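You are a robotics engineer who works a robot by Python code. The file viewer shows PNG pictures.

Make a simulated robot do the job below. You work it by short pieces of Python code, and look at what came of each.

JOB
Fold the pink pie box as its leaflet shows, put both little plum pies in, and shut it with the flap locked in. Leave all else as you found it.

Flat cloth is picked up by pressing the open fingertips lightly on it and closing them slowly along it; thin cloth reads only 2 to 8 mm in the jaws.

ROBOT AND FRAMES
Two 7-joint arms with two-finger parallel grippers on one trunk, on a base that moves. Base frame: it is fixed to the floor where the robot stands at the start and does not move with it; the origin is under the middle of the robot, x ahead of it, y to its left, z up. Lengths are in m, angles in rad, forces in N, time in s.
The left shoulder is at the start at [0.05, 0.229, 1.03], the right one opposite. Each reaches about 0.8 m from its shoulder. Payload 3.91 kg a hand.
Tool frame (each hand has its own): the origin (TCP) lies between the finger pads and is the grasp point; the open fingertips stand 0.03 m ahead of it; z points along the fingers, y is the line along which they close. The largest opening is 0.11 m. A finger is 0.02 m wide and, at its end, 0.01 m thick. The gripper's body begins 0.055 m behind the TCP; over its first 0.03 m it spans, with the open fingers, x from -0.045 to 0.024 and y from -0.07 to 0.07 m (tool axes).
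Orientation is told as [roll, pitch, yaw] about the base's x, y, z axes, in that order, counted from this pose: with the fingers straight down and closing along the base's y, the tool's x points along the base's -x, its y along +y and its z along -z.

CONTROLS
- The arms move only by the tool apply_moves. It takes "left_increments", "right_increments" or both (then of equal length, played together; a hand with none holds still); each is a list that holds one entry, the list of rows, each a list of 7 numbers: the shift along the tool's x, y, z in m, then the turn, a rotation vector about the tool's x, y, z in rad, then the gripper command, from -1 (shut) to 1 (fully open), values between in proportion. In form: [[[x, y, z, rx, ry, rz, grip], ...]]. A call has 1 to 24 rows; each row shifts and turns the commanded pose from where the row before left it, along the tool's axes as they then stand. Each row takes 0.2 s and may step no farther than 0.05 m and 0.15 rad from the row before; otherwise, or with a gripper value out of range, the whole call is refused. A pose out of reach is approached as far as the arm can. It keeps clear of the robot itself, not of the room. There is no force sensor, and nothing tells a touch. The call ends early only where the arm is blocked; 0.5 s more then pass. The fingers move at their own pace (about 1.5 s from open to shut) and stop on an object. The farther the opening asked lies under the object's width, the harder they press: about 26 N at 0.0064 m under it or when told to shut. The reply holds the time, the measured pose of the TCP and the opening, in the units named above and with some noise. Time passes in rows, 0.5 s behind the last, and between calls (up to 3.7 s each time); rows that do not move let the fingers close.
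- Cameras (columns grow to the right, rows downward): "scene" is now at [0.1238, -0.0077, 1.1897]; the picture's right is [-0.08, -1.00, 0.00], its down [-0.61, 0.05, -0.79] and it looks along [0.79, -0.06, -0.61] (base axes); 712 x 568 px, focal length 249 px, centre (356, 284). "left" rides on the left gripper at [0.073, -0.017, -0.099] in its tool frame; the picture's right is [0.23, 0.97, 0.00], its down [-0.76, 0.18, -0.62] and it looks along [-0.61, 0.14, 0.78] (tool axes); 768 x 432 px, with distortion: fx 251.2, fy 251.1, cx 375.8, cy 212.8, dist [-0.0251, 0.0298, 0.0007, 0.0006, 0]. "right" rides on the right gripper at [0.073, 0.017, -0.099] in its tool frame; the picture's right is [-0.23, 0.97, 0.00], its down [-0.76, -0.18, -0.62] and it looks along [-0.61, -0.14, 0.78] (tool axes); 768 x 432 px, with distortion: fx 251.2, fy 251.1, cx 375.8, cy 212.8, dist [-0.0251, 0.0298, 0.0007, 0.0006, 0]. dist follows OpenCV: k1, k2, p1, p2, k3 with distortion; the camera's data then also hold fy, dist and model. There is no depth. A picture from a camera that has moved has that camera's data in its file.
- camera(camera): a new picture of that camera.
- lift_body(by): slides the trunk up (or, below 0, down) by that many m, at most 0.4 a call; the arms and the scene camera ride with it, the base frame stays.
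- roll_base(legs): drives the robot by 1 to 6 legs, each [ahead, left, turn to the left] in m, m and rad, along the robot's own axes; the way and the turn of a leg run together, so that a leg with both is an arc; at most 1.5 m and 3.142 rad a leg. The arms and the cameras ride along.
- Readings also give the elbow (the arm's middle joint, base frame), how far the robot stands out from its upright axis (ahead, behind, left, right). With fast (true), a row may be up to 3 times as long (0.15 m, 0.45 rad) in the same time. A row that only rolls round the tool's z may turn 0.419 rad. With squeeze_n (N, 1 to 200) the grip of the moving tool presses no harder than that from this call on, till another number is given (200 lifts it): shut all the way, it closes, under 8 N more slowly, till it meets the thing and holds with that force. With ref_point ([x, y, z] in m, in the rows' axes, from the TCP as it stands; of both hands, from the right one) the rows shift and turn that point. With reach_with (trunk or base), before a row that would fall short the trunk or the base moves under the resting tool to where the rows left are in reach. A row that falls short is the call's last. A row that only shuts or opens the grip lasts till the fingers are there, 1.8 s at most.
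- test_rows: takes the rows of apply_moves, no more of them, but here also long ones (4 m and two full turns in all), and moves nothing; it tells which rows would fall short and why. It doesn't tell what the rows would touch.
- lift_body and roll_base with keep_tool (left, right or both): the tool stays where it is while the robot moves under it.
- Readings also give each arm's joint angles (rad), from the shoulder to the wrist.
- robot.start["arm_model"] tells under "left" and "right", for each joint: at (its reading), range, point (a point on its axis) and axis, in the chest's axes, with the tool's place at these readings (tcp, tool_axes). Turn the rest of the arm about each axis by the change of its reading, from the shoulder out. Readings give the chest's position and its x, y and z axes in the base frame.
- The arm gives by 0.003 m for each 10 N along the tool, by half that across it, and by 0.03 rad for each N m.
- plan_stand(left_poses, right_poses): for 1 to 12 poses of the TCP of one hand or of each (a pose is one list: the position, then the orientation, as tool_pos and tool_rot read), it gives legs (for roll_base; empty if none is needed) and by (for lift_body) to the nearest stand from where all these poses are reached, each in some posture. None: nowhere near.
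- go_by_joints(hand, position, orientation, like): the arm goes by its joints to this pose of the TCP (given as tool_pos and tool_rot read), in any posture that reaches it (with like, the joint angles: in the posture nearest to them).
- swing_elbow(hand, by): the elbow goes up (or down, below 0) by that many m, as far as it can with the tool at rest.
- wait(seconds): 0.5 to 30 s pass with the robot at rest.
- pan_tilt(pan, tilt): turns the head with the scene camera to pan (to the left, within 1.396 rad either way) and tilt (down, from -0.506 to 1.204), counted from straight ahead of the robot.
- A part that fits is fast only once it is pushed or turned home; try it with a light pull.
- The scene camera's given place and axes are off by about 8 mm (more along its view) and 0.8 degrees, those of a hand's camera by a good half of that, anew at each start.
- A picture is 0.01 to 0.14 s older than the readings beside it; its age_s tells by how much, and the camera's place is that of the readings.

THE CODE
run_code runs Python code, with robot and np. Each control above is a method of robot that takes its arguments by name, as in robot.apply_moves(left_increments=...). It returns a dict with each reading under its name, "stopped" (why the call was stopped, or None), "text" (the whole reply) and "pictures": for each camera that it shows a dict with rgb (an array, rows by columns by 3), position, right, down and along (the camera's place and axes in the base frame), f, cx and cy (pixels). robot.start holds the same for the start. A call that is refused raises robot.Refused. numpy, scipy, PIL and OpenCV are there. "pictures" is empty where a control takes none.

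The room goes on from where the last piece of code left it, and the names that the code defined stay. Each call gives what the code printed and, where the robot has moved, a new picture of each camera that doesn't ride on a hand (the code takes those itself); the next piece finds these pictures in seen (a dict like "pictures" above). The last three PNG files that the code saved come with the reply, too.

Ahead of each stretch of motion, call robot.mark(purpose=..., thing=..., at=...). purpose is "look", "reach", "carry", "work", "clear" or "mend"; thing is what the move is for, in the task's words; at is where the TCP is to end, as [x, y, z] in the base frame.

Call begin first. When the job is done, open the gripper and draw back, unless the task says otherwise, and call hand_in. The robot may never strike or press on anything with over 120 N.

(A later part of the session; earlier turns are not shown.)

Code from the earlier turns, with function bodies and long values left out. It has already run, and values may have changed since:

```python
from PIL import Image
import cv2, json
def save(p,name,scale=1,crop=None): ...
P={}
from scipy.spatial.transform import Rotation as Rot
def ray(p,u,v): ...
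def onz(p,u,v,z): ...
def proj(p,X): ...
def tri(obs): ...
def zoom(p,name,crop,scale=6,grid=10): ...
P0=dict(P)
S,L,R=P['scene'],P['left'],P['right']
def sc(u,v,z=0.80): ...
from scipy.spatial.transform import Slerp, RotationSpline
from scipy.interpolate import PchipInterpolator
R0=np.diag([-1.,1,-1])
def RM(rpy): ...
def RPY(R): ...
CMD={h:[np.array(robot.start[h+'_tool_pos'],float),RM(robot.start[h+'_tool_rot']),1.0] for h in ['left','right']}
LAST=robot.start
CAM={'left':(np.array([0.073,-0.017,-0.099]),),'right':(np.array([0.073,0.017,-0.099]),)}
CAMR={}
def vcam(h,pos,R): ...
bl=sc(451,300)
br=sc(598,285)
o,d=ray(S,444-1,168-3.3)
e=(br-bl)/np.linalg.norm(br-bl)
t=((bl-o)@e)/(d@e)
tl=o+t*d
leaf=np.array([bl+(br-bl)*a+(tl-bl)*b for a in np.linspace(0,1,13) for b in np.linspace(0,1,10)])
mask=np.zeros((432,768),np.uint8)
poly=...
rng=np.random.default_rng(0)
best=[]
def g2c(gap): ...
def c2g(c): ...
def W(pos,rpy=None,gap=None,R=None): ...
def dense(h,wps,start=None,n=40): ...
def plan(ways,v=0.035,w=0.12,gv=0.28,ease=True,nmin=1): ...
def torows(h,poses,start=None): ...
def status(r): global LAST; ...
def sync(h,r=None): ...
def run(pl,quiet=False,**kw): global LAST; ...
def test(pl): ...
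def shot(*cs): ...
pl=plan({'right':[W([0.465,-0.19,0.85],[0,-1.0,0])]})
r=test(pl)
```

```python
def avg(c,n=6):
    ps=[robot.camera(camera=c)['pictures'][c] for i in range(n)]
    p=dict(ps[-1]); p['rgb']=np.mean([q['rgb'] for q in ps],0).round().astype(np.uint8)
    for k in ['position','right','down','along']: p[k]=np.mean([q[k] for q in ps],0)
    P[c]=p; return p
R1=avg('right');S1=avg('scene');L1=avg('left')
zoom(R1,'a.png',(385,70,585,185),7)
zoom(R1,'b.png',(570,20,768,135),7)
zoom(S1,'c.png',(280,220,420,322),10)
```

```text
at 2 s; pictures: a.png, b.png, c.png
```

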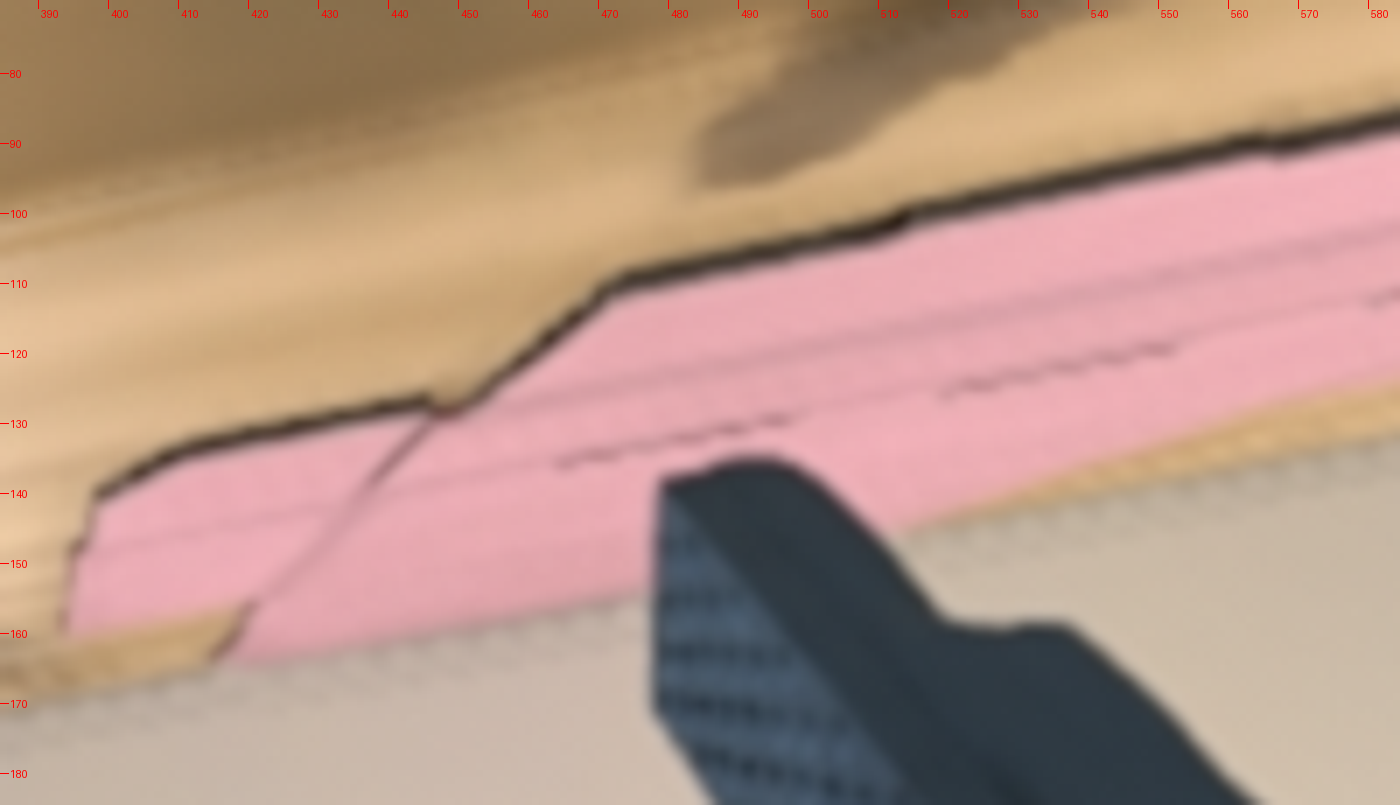

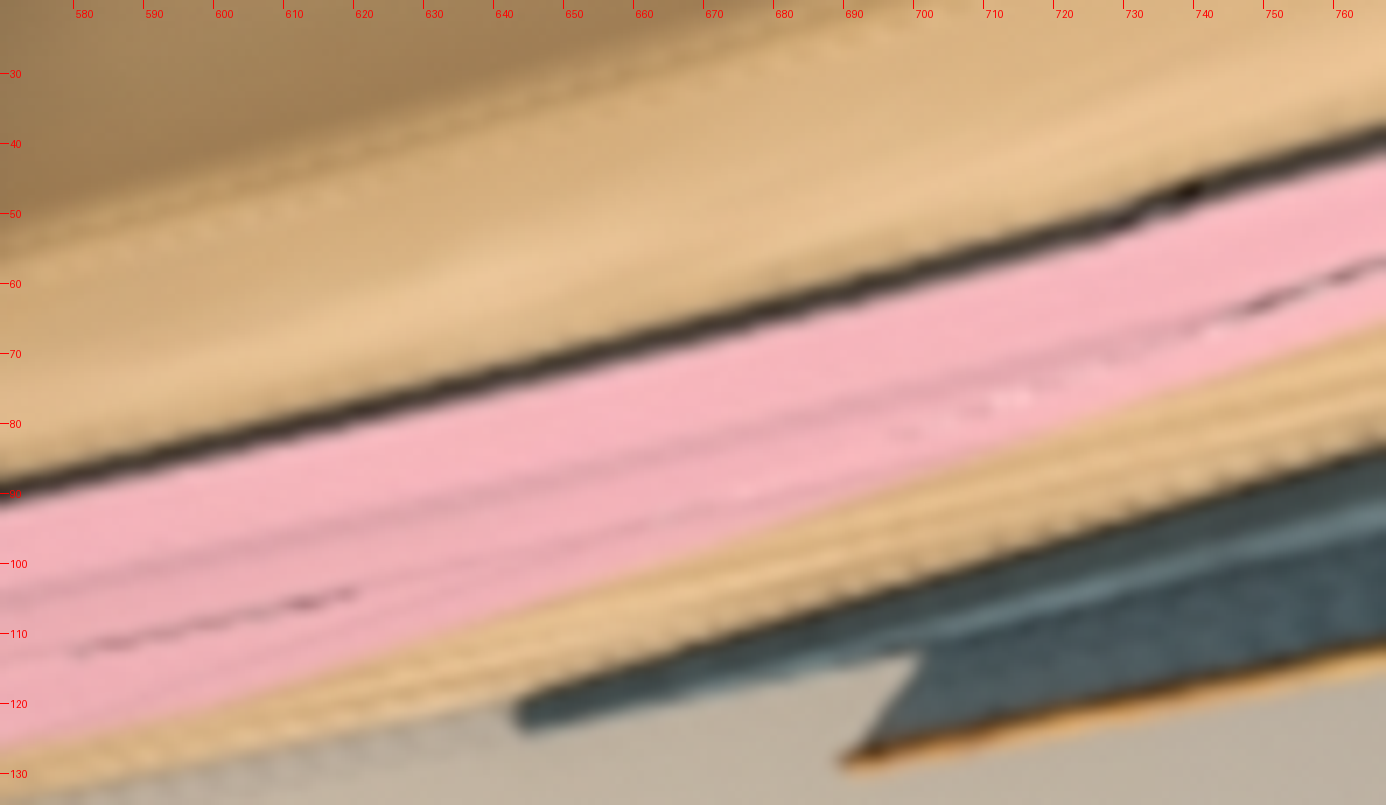

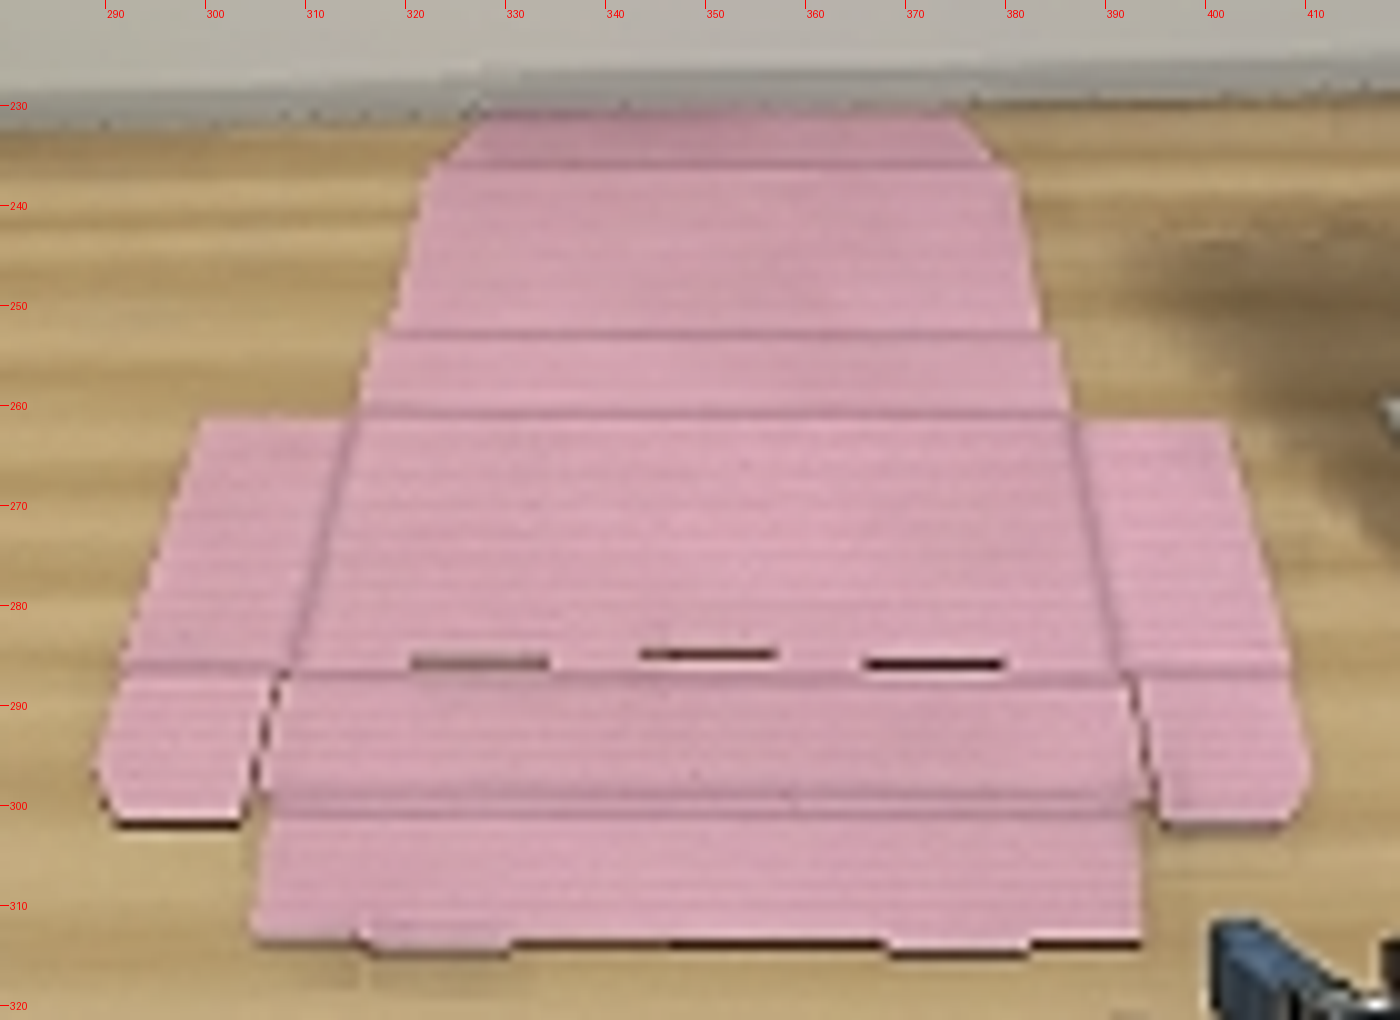

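```python
for h,p in [('right',R1),('left',L1)]:
    pos=np.array(LAST[h+'_tool_pos']);Rt=RM(LAST[h+'_tool_rot'])
    print(h,Rt.T@(p['position']-pos),Rt.T@p['right'],Rt.T@p['down'],Rt.T@p['along'])
    pts=np.array([[sx*.01,sy*.055,.03] for sy in(1,-1) for sx in (1,-1)])
    print(proj(p,pos+pts@Rt.T).round(1))
zoom(R1,'a.png',(230,125,560,260),4.5)
zoom(L1,'b.png',(210,125,540,260),4.5)
zoom(R1,'c.png',(465,125,565,225),10)
```

```text
right [ 0.07331168  0.01618168 -0.09960482] [-0.22607577  0.97411887  0.00161517] [-0.76178151 -0.17578576 -0.62344029] [-0.60706074 -0.14211583  0.78182694]
[[473.4 139.5]
 [473.1 171.5]
 [284.3 179.3]
 [298.  205.4]]
left [ 0.07328063 -0.01807319 -0.09862677] [2.27973272e-01 9.73672513e-01 6.27973548e-04] [-0.76019754  0.17846091 -0.62476051] [-0.60843939  0.14200773  0.78079195]
[[471.1 180.6]
 [456.9 206.6]
 [281.8 140.2]
 [281.7 172.3]]
at 2 s; pictures: a.png, b.png, c.png
```

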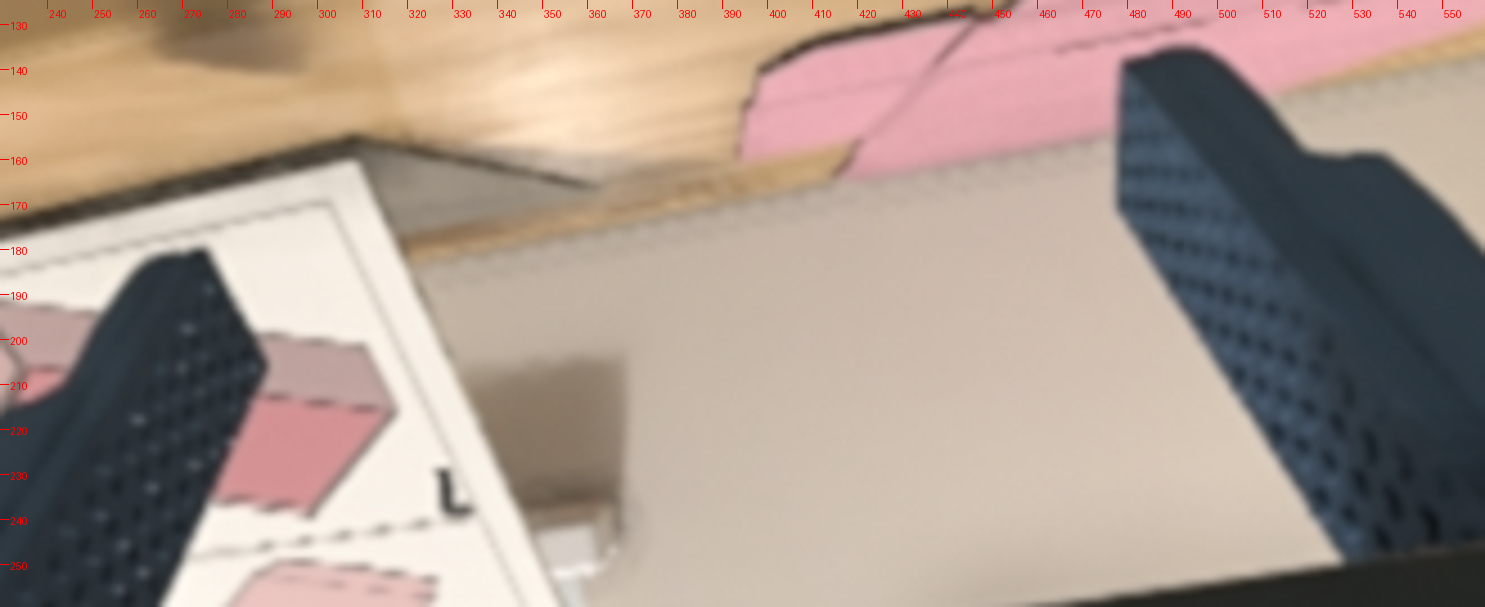

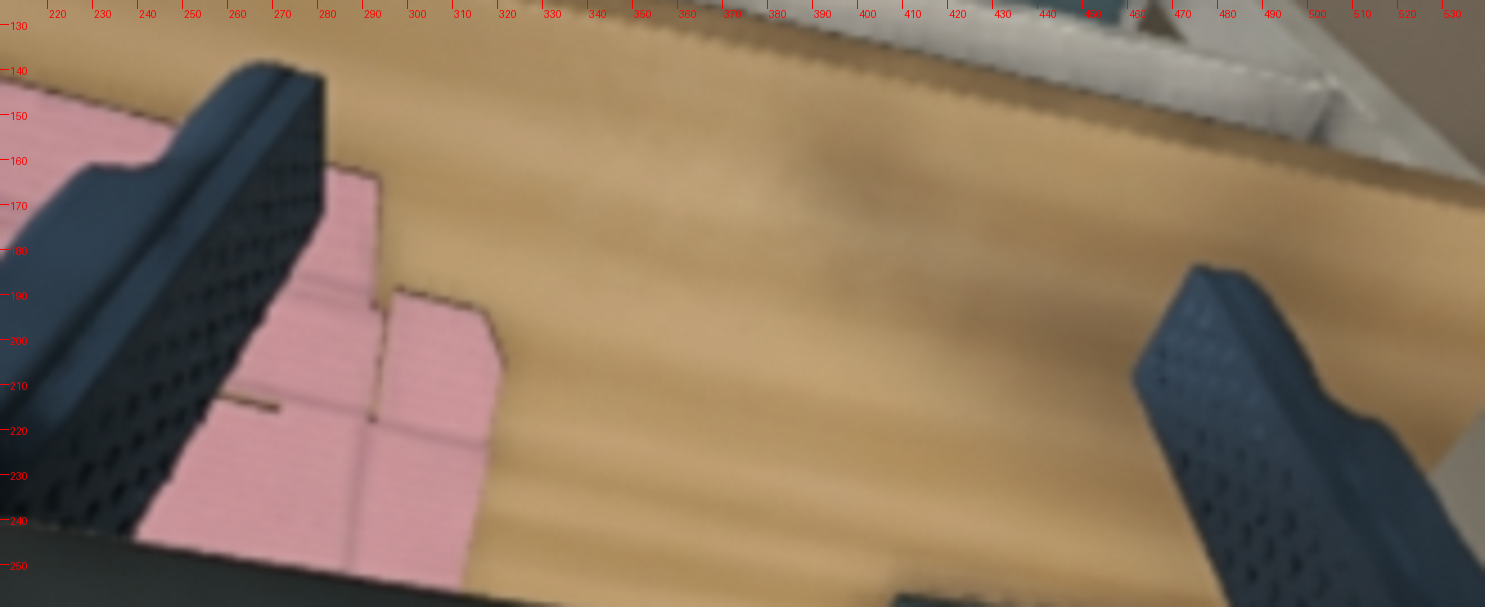

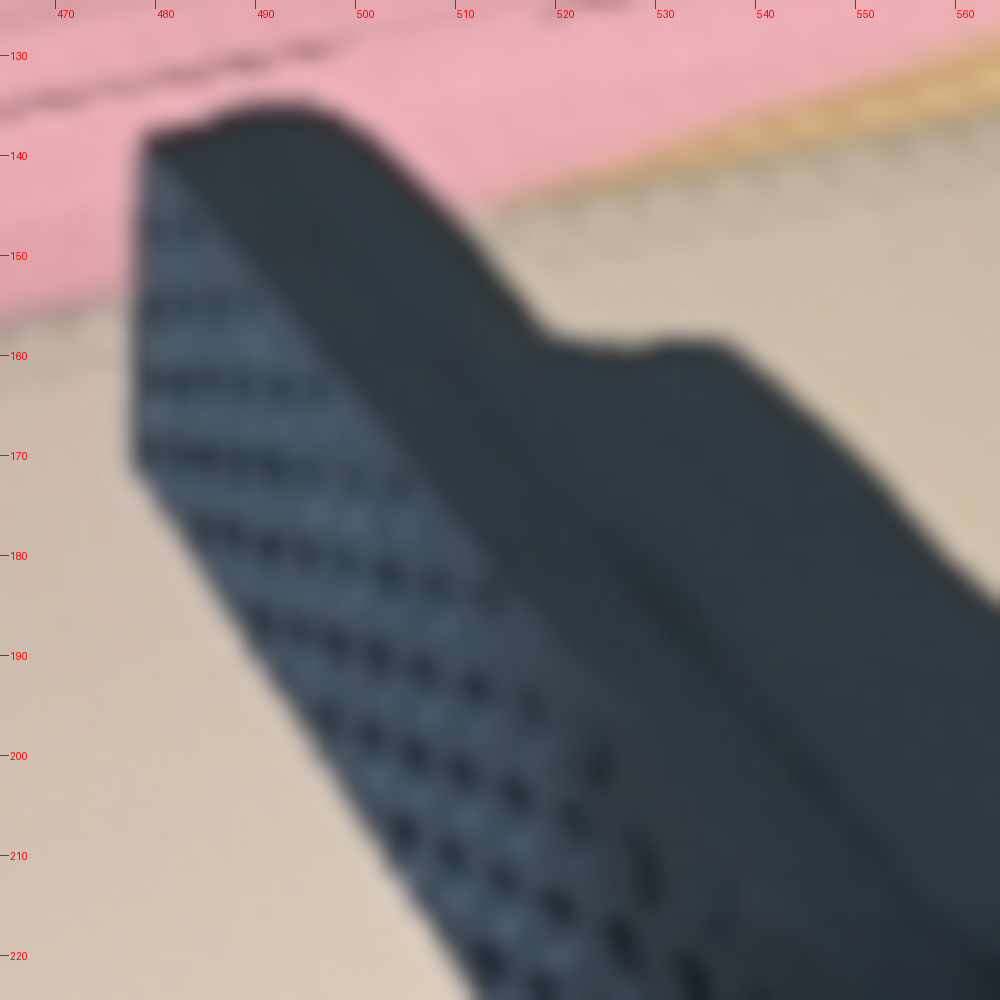

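```python
yw=-0.07
ROLL=0.145
hl=np.array([0.68-ROLL,0.095,0.895]);hr=np.array([0.663-ROLL,-0.158,0.895])
ways={'left':[W([0.49,0.14,0.96],[0,0,-np.pi/2],0.085),W(hl,[0,0,-np.pi+yw],0.06)],
      'right':[W([0.495,-0.175,0.89],[0,-0.3,-np.pi/2*0.8],0.085),W(hr,[0,0,-np.pi+yw],0.06)]}
# keep the tilt of the middle pose about the base's y
ways['right'][0]=W([0.495,-0.175,0.89],gap=0.085,R=Rot.from_euler('y',-0.35).as_matrix()@RM([0,0,-np.pi/2]))
pl=plan(ways,w=0.148)
r=test(pl)
AM=robot.start['arm_model']
def fk(h,q,chest=None):
    m=AM[h];T=np.eye(4);pts=[]
    for i in range(7):
        a=np.array(m['axis'][i]);a=a/np.linalg.norm(a);p=np.array(m['point'][i])
        pts.append(T[:3,:3]@p+T[:3,3])
        Ri=Rot.from_rotvec(a*(q[i]-m['at'][i])).as_matrix();Ti=np.eye(4);Ti[:3,:3]=Ri;Ti[:3,3]=p-Ri@p;T=T@Ti
    c=np.array(LAST['chest position']) if chest is None else np.array(chest)
    return T[:3,:3]@m['tcp']+T[:3,3]+c,T[:3,:3]@np.array(m['tool_axes']).T,np.array(pts)+c
print(fk('right',LAST['right_joint angles'])[:2],CMD['right'])
```

```text
24 rows; every row is in reach
(array([ 0.46466604, -0.19165662,  0.85105738]), array([[-5.40601489e-01,  5.74533459e-03,  8.41259198e-01],
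       [ 2.71603328e-03,  9.99983393e-01, -5.08398957e-03],
       [-8.41274428e-01, -4.63532763e-04, -5.40608115e-01]])) [array([ 0.465, -0.19 ,  0.85 ]), array([[-5.40302306e-01,  2.16285095e-19,  8.41470985e-01],
       [ 1.64305674e-19,  1.00000000e+00, -1.51532688e-19],
       [-8.41470985e-01,  5.63849961e-20, -5.40302306e-01]]), np.float64(1.0)]
at 2 s; pictures: scene
```

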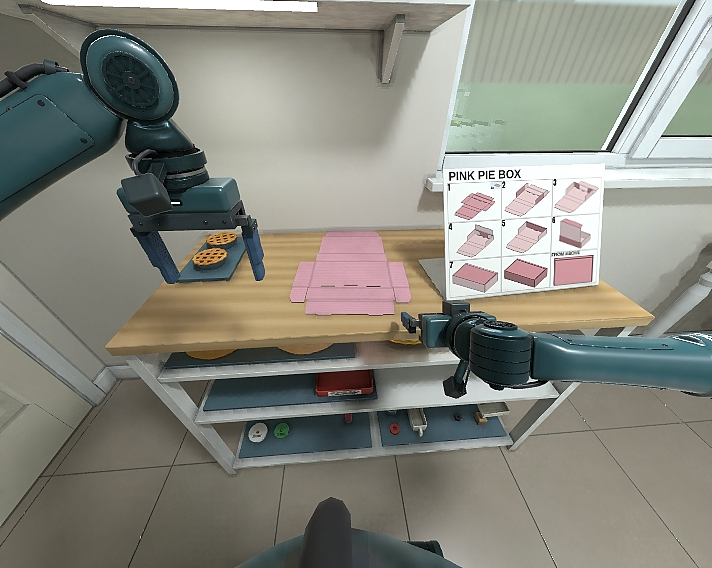

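```python
def quant(pl):
    for h in pl:
        g0=CMD[h][2];gs=[x[2] for x in pl[h]];out=[];cur=g0;st=0.005/0.055
        for i,g in enumerate(gs):
            # value at the end of this monotone stretch
            j=i
            while j+1<len(gs) and (gs[j+1]-gs[j])*(g-cur)>1e-12: j+=1
            if abs(g-cur)>=st: cur=g if abs(gs[j]-g)>=st else gs[j]
            elif j==i and abs(g-cur)>1e-9: cur=g
            out.append(cur)
        pl[h]=[(p,R,g) for (p,R,_),g in zip(pl[h],out)]
    return pl
pl=quant(pl); print([round(c2g(x[2]),3) for x in pl['left']])
robot.mark(purpose='reach',thing='side walls of the pink pie box',at=[0.68,0.095,0.895])
r=run(pl)
if not r['stopped']:
    P2={c:avg(c,3) for c in ['scene','left','right']}; RD2=LAST
    save(P['left'],'l.png',1.5);save(P['right'],'r.png',1.5)
    print(r['stands out'])
```

```text
[0.11, 0.11, np.float64(0.105), np.float64(0.105), np.float64(0.105), np.float64(0.098), np.float64(0.098), np.float64(0.098), np.float64(0.092), np.float64(0.092), np.float64(0.092), np.float64(0.085), np.float64(0.085), np.float64(0.085), np.float64(0.078), np.float64(0.078), np.float64(0.078), np.float64(0.072), np.float64(0.072), np.float64(0.072), np.float64(0.065), np.float64(0.065), np.float64(0.065), np.float64(0.06)]
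left pos [0.5347 0.0955 0.8951] rot [-0.002, -0.003, 3.069] gap 0.0599 err mm [-0.3  0.5  0.1] rot err [ 0.002  0.003 -0.003] 
   q [1.625, 0.377, -1.478, 1.316, 1.593, -1.695, -2.269] elbow [0.345, 0.3241, 1.0457]
right pos [ 0.518  -0.1594  0.8939] rot [-0.001, 0.002, 3.069] gap 0.0601 err mm [ 0.  -1.4 -1.1] rot err [ 0.001 -0.002 -0.003] 
   q [1.499, 0.56, -1.292, 1.491, -1.655, 1.805, 0.984] elbow [0.3223, -0.3757, 1.0172]
chest [0.0001, 0.0002, 1.0317] base [0.0006, -0.0002, 0.002] stopped None t 7.9
[0.637, 0.295, 0.389, 0.447]
at 8 s; pictures: scene, l.png, r.png
```

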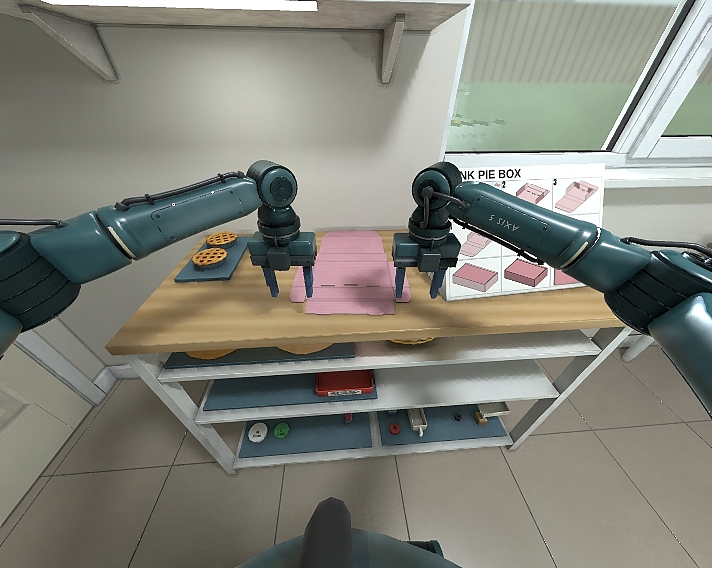

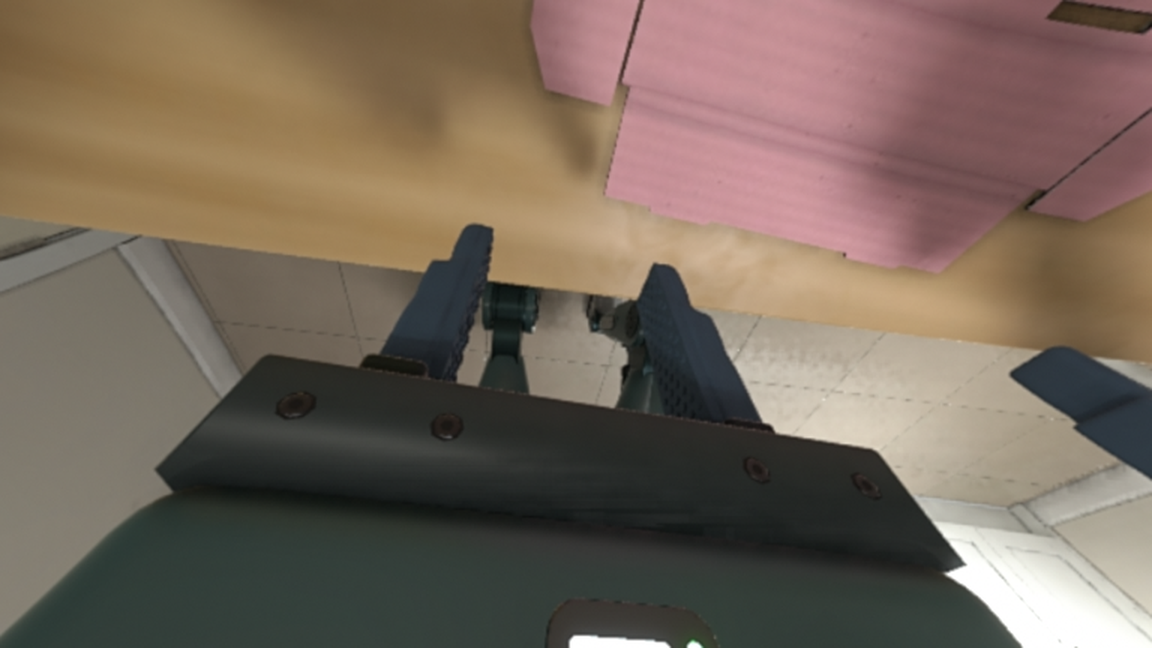

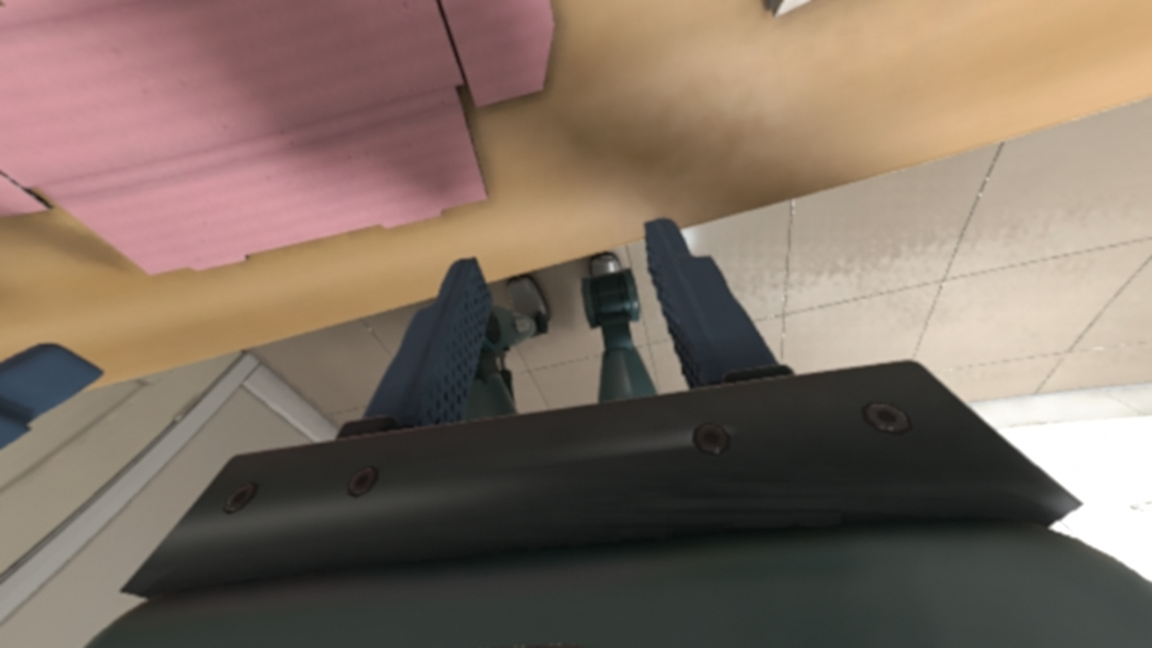

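```python
L2,R2,S2=P2['left'],P2['right'],P2['scene']
print('left knee',tri([(L2,340,204),(R2,340,217)]))
print('right knee',tri([(L2,415,213),(R2,407,200)]))
print('toes',onz(R2,403,169,0.02),onz(R2,348,183,0.02),onz(L2,395,196,0.02))
zoom(L2,'a.png',(300,160,460,290),6);zoom(R2,'b.png',(300,150,460,290),6)
print(robot.plan_stand(left_poses=[[0.88,0.363,0.83,0,0,0],[0.68,0.1,0.83,0,0,3.07]],right_poses=[[0.66,-0.16,0.83,0,0,3.07]])['text'])
```

```text
left knee (array([-0.00424979,  0.15668722,  0.1853232 ]), [array([ 0.2, -0.7]), array([0.1, 0.7])])
right knee (array([ 0.04090772, -0.13331391,  0.24245943]), [array([ 0.1, -0.5]), array([0.1, 0.5])])
toes [ 0.0485568  -0.13923136  0.02      ] [0.0528918  0.11474743 0.02      ] [-0.04613102 -0.08576515  0.02      ]
legs: None
by: None
at 8 s; pictures: scene, a.png, b.png
```

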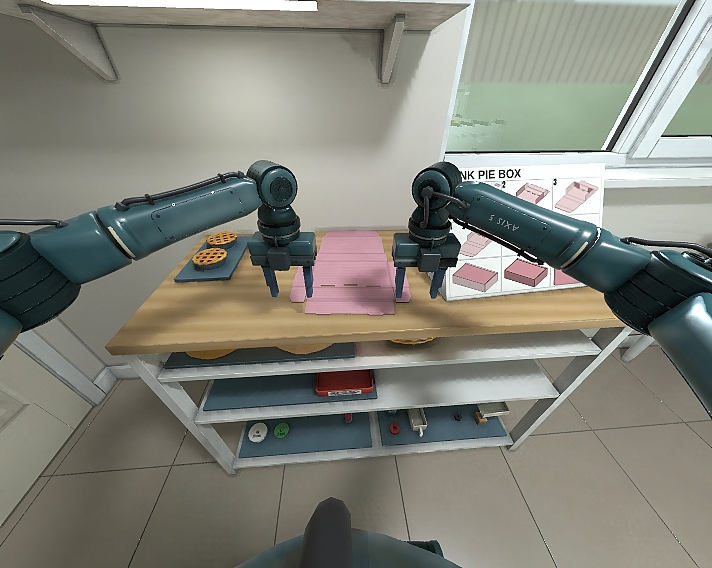

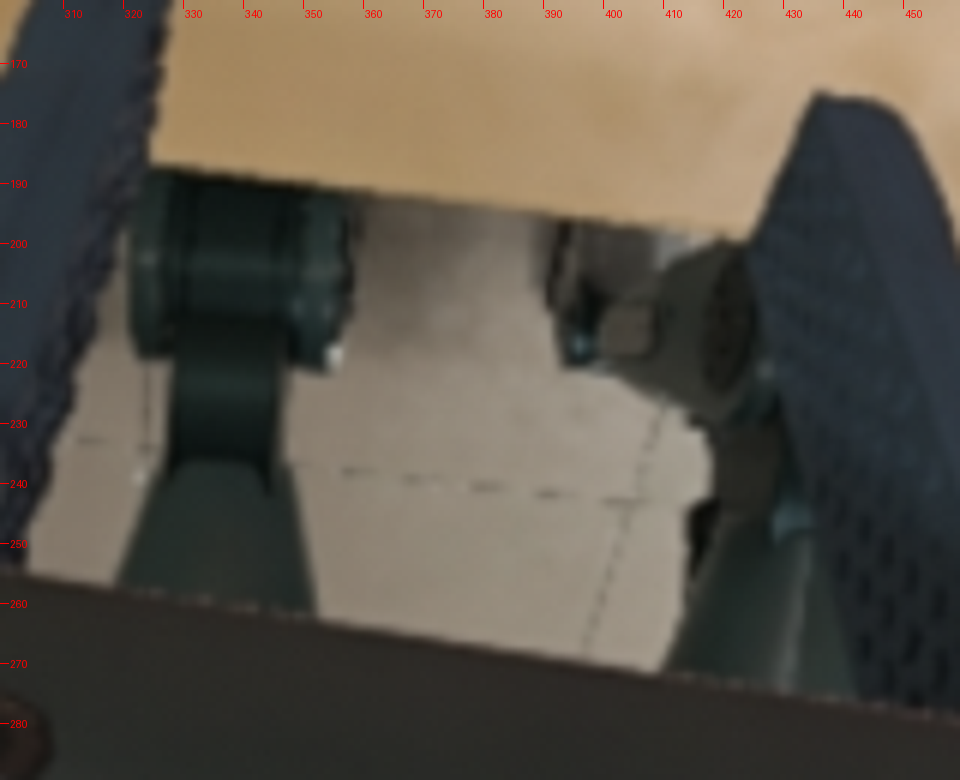

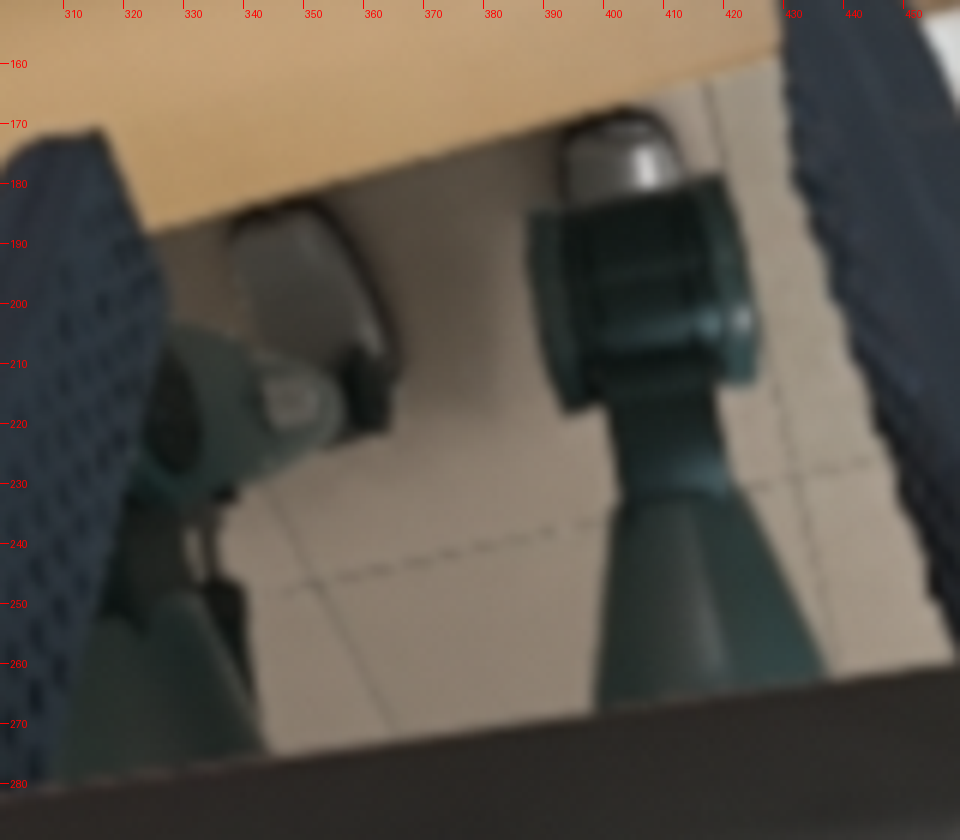

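```python
robot.mark(purpose='reach',thing='side walls of the pink pie box',at=[0.715,0.095,0.895])
r=robot.roll_base(legs=[[0.18,0,0]]); print(r['text'])
LAST=r
for h in CMD: sync(h)
P3={c:avg(c,3) for c in ['scene','left','right']}; RD3=LAST
save(P['left'],'l.png',1.5);save(P['right'],'r.png',1.5)
```

```text
clock: 9.7
left_tool_pos: [0.7137, 0.0928, 0.8937]
left_tool_rot: [-0.002, -0.003, 3.068]
left_finger_gap: 0.0599
left_joint angles: [1.625, 0.377, -1.478, 1.318, 1.593, -1.695, -2.267]
left_elbow: [0.5239, 0.3217, 1.0519]
right_tool_pos: [0.6942, -0.1608, 0.8937]
right_tool_rot: [-0.001, 0.002, 3.067]
right_finger_gap: 0.0601
right_joint angles: [1.499, 0.56, -1.292, 1.489, -1.655, 1.805, 0.981]
right_elbow: [0.4961, -0.3792, 1.0149]
trunk travel left (down, up): [-0.25, 0.253]
robot x, y, heading: [0.1778, 0.0017, -0.004]
stands out: [0.637, 0.295, 0.39, 0.447]
chest position: [0.1768, -0.0011, 1.0303]
chest axes: [[1.0, -0.0033, -0.0002], [0.0033, 1.0, 0.0], [0.0002, 0.0, 1.0]]
head pan, tilt: [-0.082, 0.658]
at 10 s; pictures: scene, l.png, r.png
```

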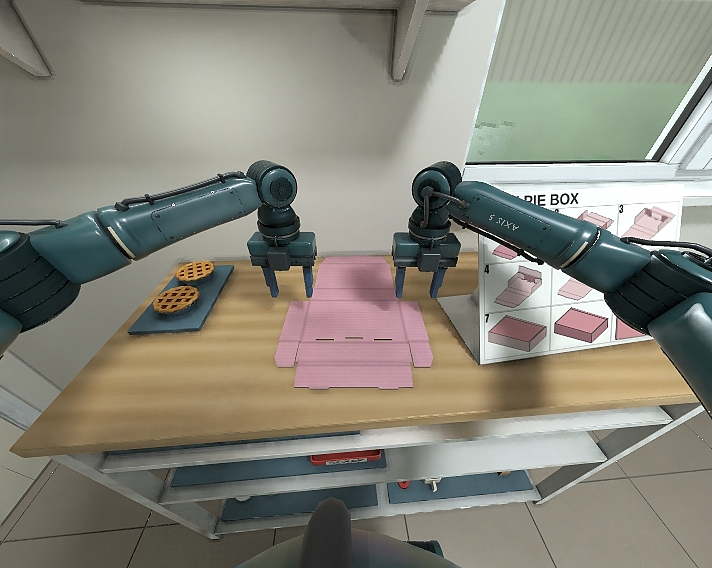

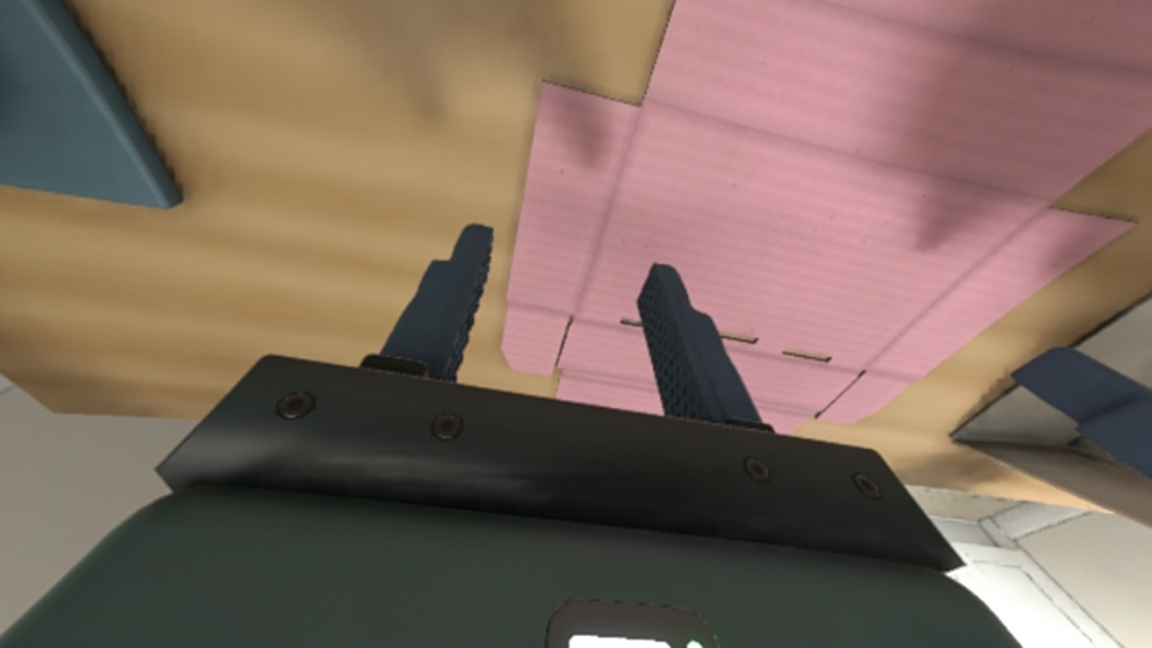

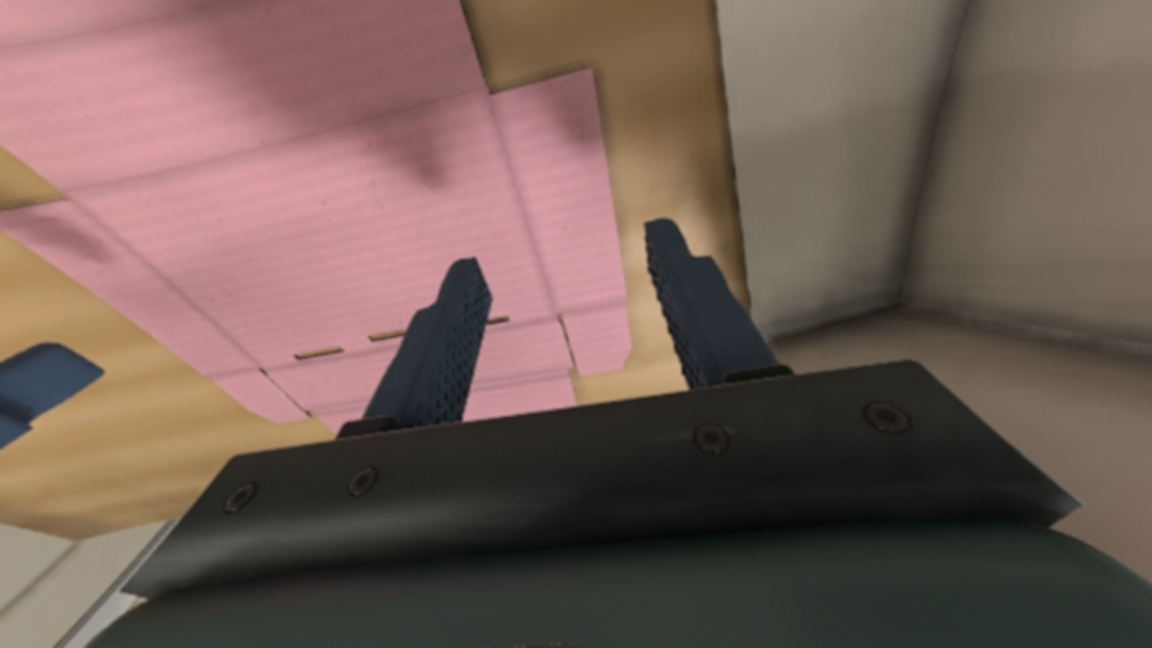

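```python
from scipy.optimize import least_squares
from scipy.ndimage import map_coordinates, gaussian_filter
L3,R3,S3=P3['left'],P3['right'],P3['scene']
CAL={c:np.zeros(6) for c in ['scene','left','right']}
def cal(p,c,x=None):
    x=CAL[c] if x is None else x
    A=np.stack([p['right'],p['down'],p['along']],1); U,_,Vt=np.linalg.svd(A);A=U@Vt
    q=dict(p);q['position']=np.array(p['position'])+A@x[:3];B=A@Rot.from_rotvec(x[3:]).as_matrix()
    q['right'],q['down'],q['along']=B.T; return q
names=['x','y','yaw','z','W','vS','vB','uE','vEo','vEi','uC','vC','uA','vA','uT','vT','uS']
x0=dict(x=.631,y=-.028,yaw=-.07,z=.802,W=.124,vS=.152,vB=.107,uE=-.055,vEo=.142,vEi=.111,uC=-.04,vC=.151,uA=-.098,vA=.102,uT=-.047,vT=.108,uS=0.0)
def b2w(d,uv,h=0):
    uv=np.atleast_2d(uv);c,s=np.cos(d['yaw']),np.sin(d['yaw'])
    return np.stack([d['x']+c*uv[:,0]-s*uv[:,1],d['y']+s*uv[:,0]+c*uv[:,1],np.full(len(uv),d['z']+h)],1)
def feat(d,n):
    s=1 if n[-1]=='L' else -1
    u,v={'sbo':(d['W'],d['vS']),'sbi':(d['W'],d['vB']),'eo':(d['uE'],d['vEo']),'ei':(d['uE'],d['vEi']),'ch':(d['uC'],d['vC']),'fc':(d['uA'],d['vA']),'sl':(0,d['vB']+.002)}[n[:-1]]
    return b2w(d,[u,s*v])[0]
k=lambda u,v:(u/1.5-.17,v/1.5-.17)
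OBS=[(L3,'left',{'sboL':k(543,80),'sbiL':k(641,105),'sboR':k(1139,222),'sbiR':k(1050,208),'slL':k(572,317),'slR':k(865,371),'eoL':k(512,370),'chL':k(501,347),'eoR':k(856,424),'eiR':k(817,419)}),
(R3,'right',{'sboR':k(593,68),'sbiR':k(491,95),'sbiL':k(68,199),'slR':k(559,315),'slL':k(259,367),'eoR':k(623,371),'chR':k(631,349),'eoL':k(277,423),'eiL':k(312,418)}),
(L2,'left',{'eoL':k(546,90),'chL':k(531,28),'eiL':k(611,105),'fcL':k(605,196),'fcR':k(940,273),'eoR':k(1085,221),'eiR':k(1028,210)}),
(R2,'right',{'eoR':k(544,91),'chR':k(555,22),'eiR':k(476,107),'fcR':k(487,198),'fcL':k(149,275),'eiL':k(50,209)}),
(P0['left'],'left',{'fcR':(125.3,120.3),'fcL':(293.5,164.3),'eoR':(97.5,140.2),'eoL':(317.3,194.2),'eiR':(126.3,147.3),'eiL':(297,189.7)}),
(P0['right'],'right',{'fcR':(451.8,207.2),'fcL':(607.5,189.2),'eoR':(424,231.4),'eoL':(626.5,209.2),'eiR':(444.7,228.7),'eiL':(602,211.7)}),
(R1,'right',{'fcR':(473,111.5),'eiR':(445.5,128.3),'eoR':(410.5,135.3),'chR':(398.3,141.3)}),
(S1,'scene',{'fcL':(304.5,313),'fcR':(393.5,313.5),'eoL':(291,301.5),'eoR':(408.3,301.7),'sboL':(299.5,261),'sboR':(402,261.5),'sbiL':(314.7,261),'sbiR':(387,261.3)}),
(S3,'scene',{'fcL':(294.3,387),'fcR':(413,386.5),'sboL':(289,301.5),'sboR':(417.5,301.5)})]
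def toolpts(rd,h,pts): return np.array(rd[h+'_tool_pos'])+np.array(pts)@RM(rd[h+'_tool_rot']).T
RD0=robot.start
FO=[(P0['right'],'right',toolpts(RD0,'right',[[.01,.055,.03],[-.01,.055,.03],[.01,-.055,.03],[-.01,-.055,.03]]),[(478.8,137.6),(477.5,171),(275.7,180),(289.3,206)]),
(P0['left'],'left',toolpts(RD0,'left',[[.01,.055,.03],[-.01,.055,.03],[.01,-.055,.03],[-.01,-.055,.03]]),[(475,183.5),(461,208),(281.7,141.5),(281.7,172)]),
(L2,'left',toolpts(RD2,'left',[[.01,.03,.03],[-.01,.03,.03]]),[(435.5,174.5),(424.3,200.5)]),
(R2,'right',toolpts(RD2,'right',[[.01,-.03,.03],[-.01,-.03,.03]]),[(316.5,170.7),(327.7,198)])]
def unpack(x):
    d=dict(zip(names,x[:len(names)]));n=len(names)
    return d,{c:x[n+6*i:n+6*i+6] for i,c in enumerate(['scene','left','right'])}
def res(x,verbose=False):
    d,C=unpack(x);out=[]
    for p,c,o in OBS:
        e=proj(cal(p,c,C[c]),np.array([feat(d,n) for n in o]))-np.array(list(o.values()));out+=list(e.ravel()/.7)
        if verbose: print(c,np.round(e,1).tolist())
    for p,c,X,uv in FO:
        e=proj(cal(p,c,C[c]),X)-uv;out+=list(e.ravel()/1.0)
        if verbose: print('f',c,np.round(e,1).tolist())
    for c in C: out+=list(C[c]/np.array([.005,.005,.009,.01,.01,.01]))
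    out+=[(d[n]-x0[n])/.05 for n in names]
    return np.array(out)
sol=least_squares(res,np.r_[[x0[n] for n in names],np.zeros(18)],loss='soft_l1',x_scale=.01)
res(sol.x,True);D,C=unpack(sol.x);print({k_:round(v,4) for k_,v in D.items()});print({c:C[c].round(4) for c in C})
print(np.sqrt(np.diag(np.linalg.inv(sol.jac.T@sol.jac)))[:8].round(4))
```

```text
left [[-0.2, 0.3], [-0.3, 1.0], [-0.4, -0.9], [-1.0, -1.7], [-0.3, -0.2], [0.5, -0.2], [-1.0, 0.8], [-0.4, 1.5], [-5.2, 0.7], [-0.8, 0.5]]
right [[0.6, -1.0], [0.8, -0.6], [3.5, -1.7], [1.4, -0.8], [1.6, 0.6], [-0.0, -0.5], [1.8, -0.9], [1.5, 0.2], [0.0, 0.1]]
left [[-0.1, -0.1], [0.4, -0.9], [0.3, 1.4], [0.5, 0.2], [-0.0, -0.1], [1.5, -0.2], [0.9, 0.1]]
right [[-1.4, 0.0], [-1.1, 2.7], [-0.3, 1.0], [-0.5, 1.2], [-1.1, -0.2], [-3.4, -0.1]]
left [[-0.4, -0.5], [0.3, 0.1], [-0.0, -0.1], [0.4, -0.0], [0.2, -0.0], [0.5, -0.5]]
right [[0.1, 0.3], [-0.4, 0.3], [0.7, -0.3], [-0.1, 0.2], [-0.0, 0.2], [0.3, 0.2]]
right [[-0.0, -0.4], [0.2, -0.2], [-0.6, -0.1], [-0.8, 0.6]]
scene [[0.0, 0.3], [0.4, -0.0], [-0.2, 0.2], [-0.0, 0.2], [0.2, 0.1], [-0.3, -0.1], [-0.0, 0.2], [-0.3, 0.1]]
scene [[-0.4, -0.1], [0.3, 0.2], [1.7, -0.9], [-0.6, -0.9]]
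f right [[-0.0, 0.4], [0.3, 1.0], [2.8, -0.8], [3.9, 0.7]]
f left [[0.4, -2.2], [-0.2, -0.3], [1.7, -1.2], [1.5, 0.9]]
f left [[-2.3, 0.4], [-2.7, 1.8]]
f right [[-1.7, -1.4], [-0.7, 0.6]]
{'x': np.float64(0.6335), 'y': np.float64(-0.0302), 'yaw': np.float64(-0.0702), 'z': np.float64(0.8013), 'W': np.float64(0.1226), 'vS': np.float64(0.151), 'vB': np.float64(0.1067), 'uE': np.float64(-0.0585), 'vEo': np.float64(0.1399), 'vEi': np.float64(0.11), 'uC': np.float64(-0.0385), 'vC': np.float64(0.1497), 'uA': np.float64(-0.098), 'vA': np.float64(0.1007), 'uT': np.float64(-0.047), 'vT': np.float64(0.108), 'uS': np.float64(-0.0)}
{'scene': array([-0.0005, -0.0063,  0.0025,  0.0071, -0.0049, -0.0091]), 'left': array([-0.0009,  0.0001,  0.0023,  0.0055, -0.0047, -0.0004]), 'right': array([ 0.0001, -0.0002,  0.0082,  0.0029,  0.0053, -0.0084])}
[0.0006 0.0002 0.0012 0.0004 0.0006 0.0004 0.0004 0.0006]
at 10 s; pictures: none, as the robot has not moved
```

```python
for c in C: CAL[c]=C[c].copy()
from PIL import ImageDraw
def rect(p,c,d,ur,vr,res=0.00025,h=0,name=None,step=0.01,gain=1.0):
    us=np.arange(ur[1],ur[0],-res);vs=np.arange(vr[1],vr[0],-res)
    U,V=np.meshgrid(us,vs,indexing='ij');X=b2w(d,np.stack([U.ravel(),V.ravel()],1),h)
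    q=cal(p,c);cc=(X-q['position'])@np.stack([q['right'],q['down'],q['along']],1)
    x,y=cc[:,0]/cc[:,2],cc[:,1]/cc[:,2]
    if 'dist' in q:
        k1,k2,p1,p2,_=q['dist'];r2=x*x+y*y;f=1+k1*r2+k2*r2*r2
        x,y=x*f+2*p1*x*y+p2*(r2+2*x*x),y*f+p1*(r2+2*y*y)+2*p2*x*y
    mu=(q['cx']+q['f']*x).reshape(U.shape).astype(np.float32);mv=(q['cy']+q.get('fy',q['f'])*y).reshape(U.shape).astype(np.float32)
    a=cv2.remap(np.asarray(p['rgb']),mu,mv,cv2.INTER_CUBIC)
    if gain!=1: a=np.clip((a.astype(float)-150)*gain+150,0,255).astype(np.uint8)
    if name:
        im=Image.fromarray(a);dr=ImageDraw.Draw(im)
        for u in np.arange(np.ceil(ur[0]/step)*step,ur[1],step):
            y=(ur[1]-u)/res;dr.line([(0,y),(10,y)],fill=(0,0,255));dr.text((12,y-5),'%d'%round(u*1000),fill=(0,0,255))
        for v in np.arange(np.ceil(vr[0]/step)*step,vr[1],step):
            x=(vr[1]-v)/res;dr.line([(x,0),(x,10)],fill=(0,0,255));dr.text((x-8,12),'%d'%round(v*1000),fill=(0,0,255))
        im.save(name)
    return a
rect(L3,'left',D,(-.07,.2),(-.17,.17),name='a.png',gain=1.8);rect(R3,'right',D,(-.07,.2),(-.17,.17),name='b.png',gain=1.8);rect(L2,'left',D,(-.12,.02),(-.17,.17),name='c.png',gain=1.8);
```

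```text
at 10 s; pictures: a.png, b.png, c.png
```

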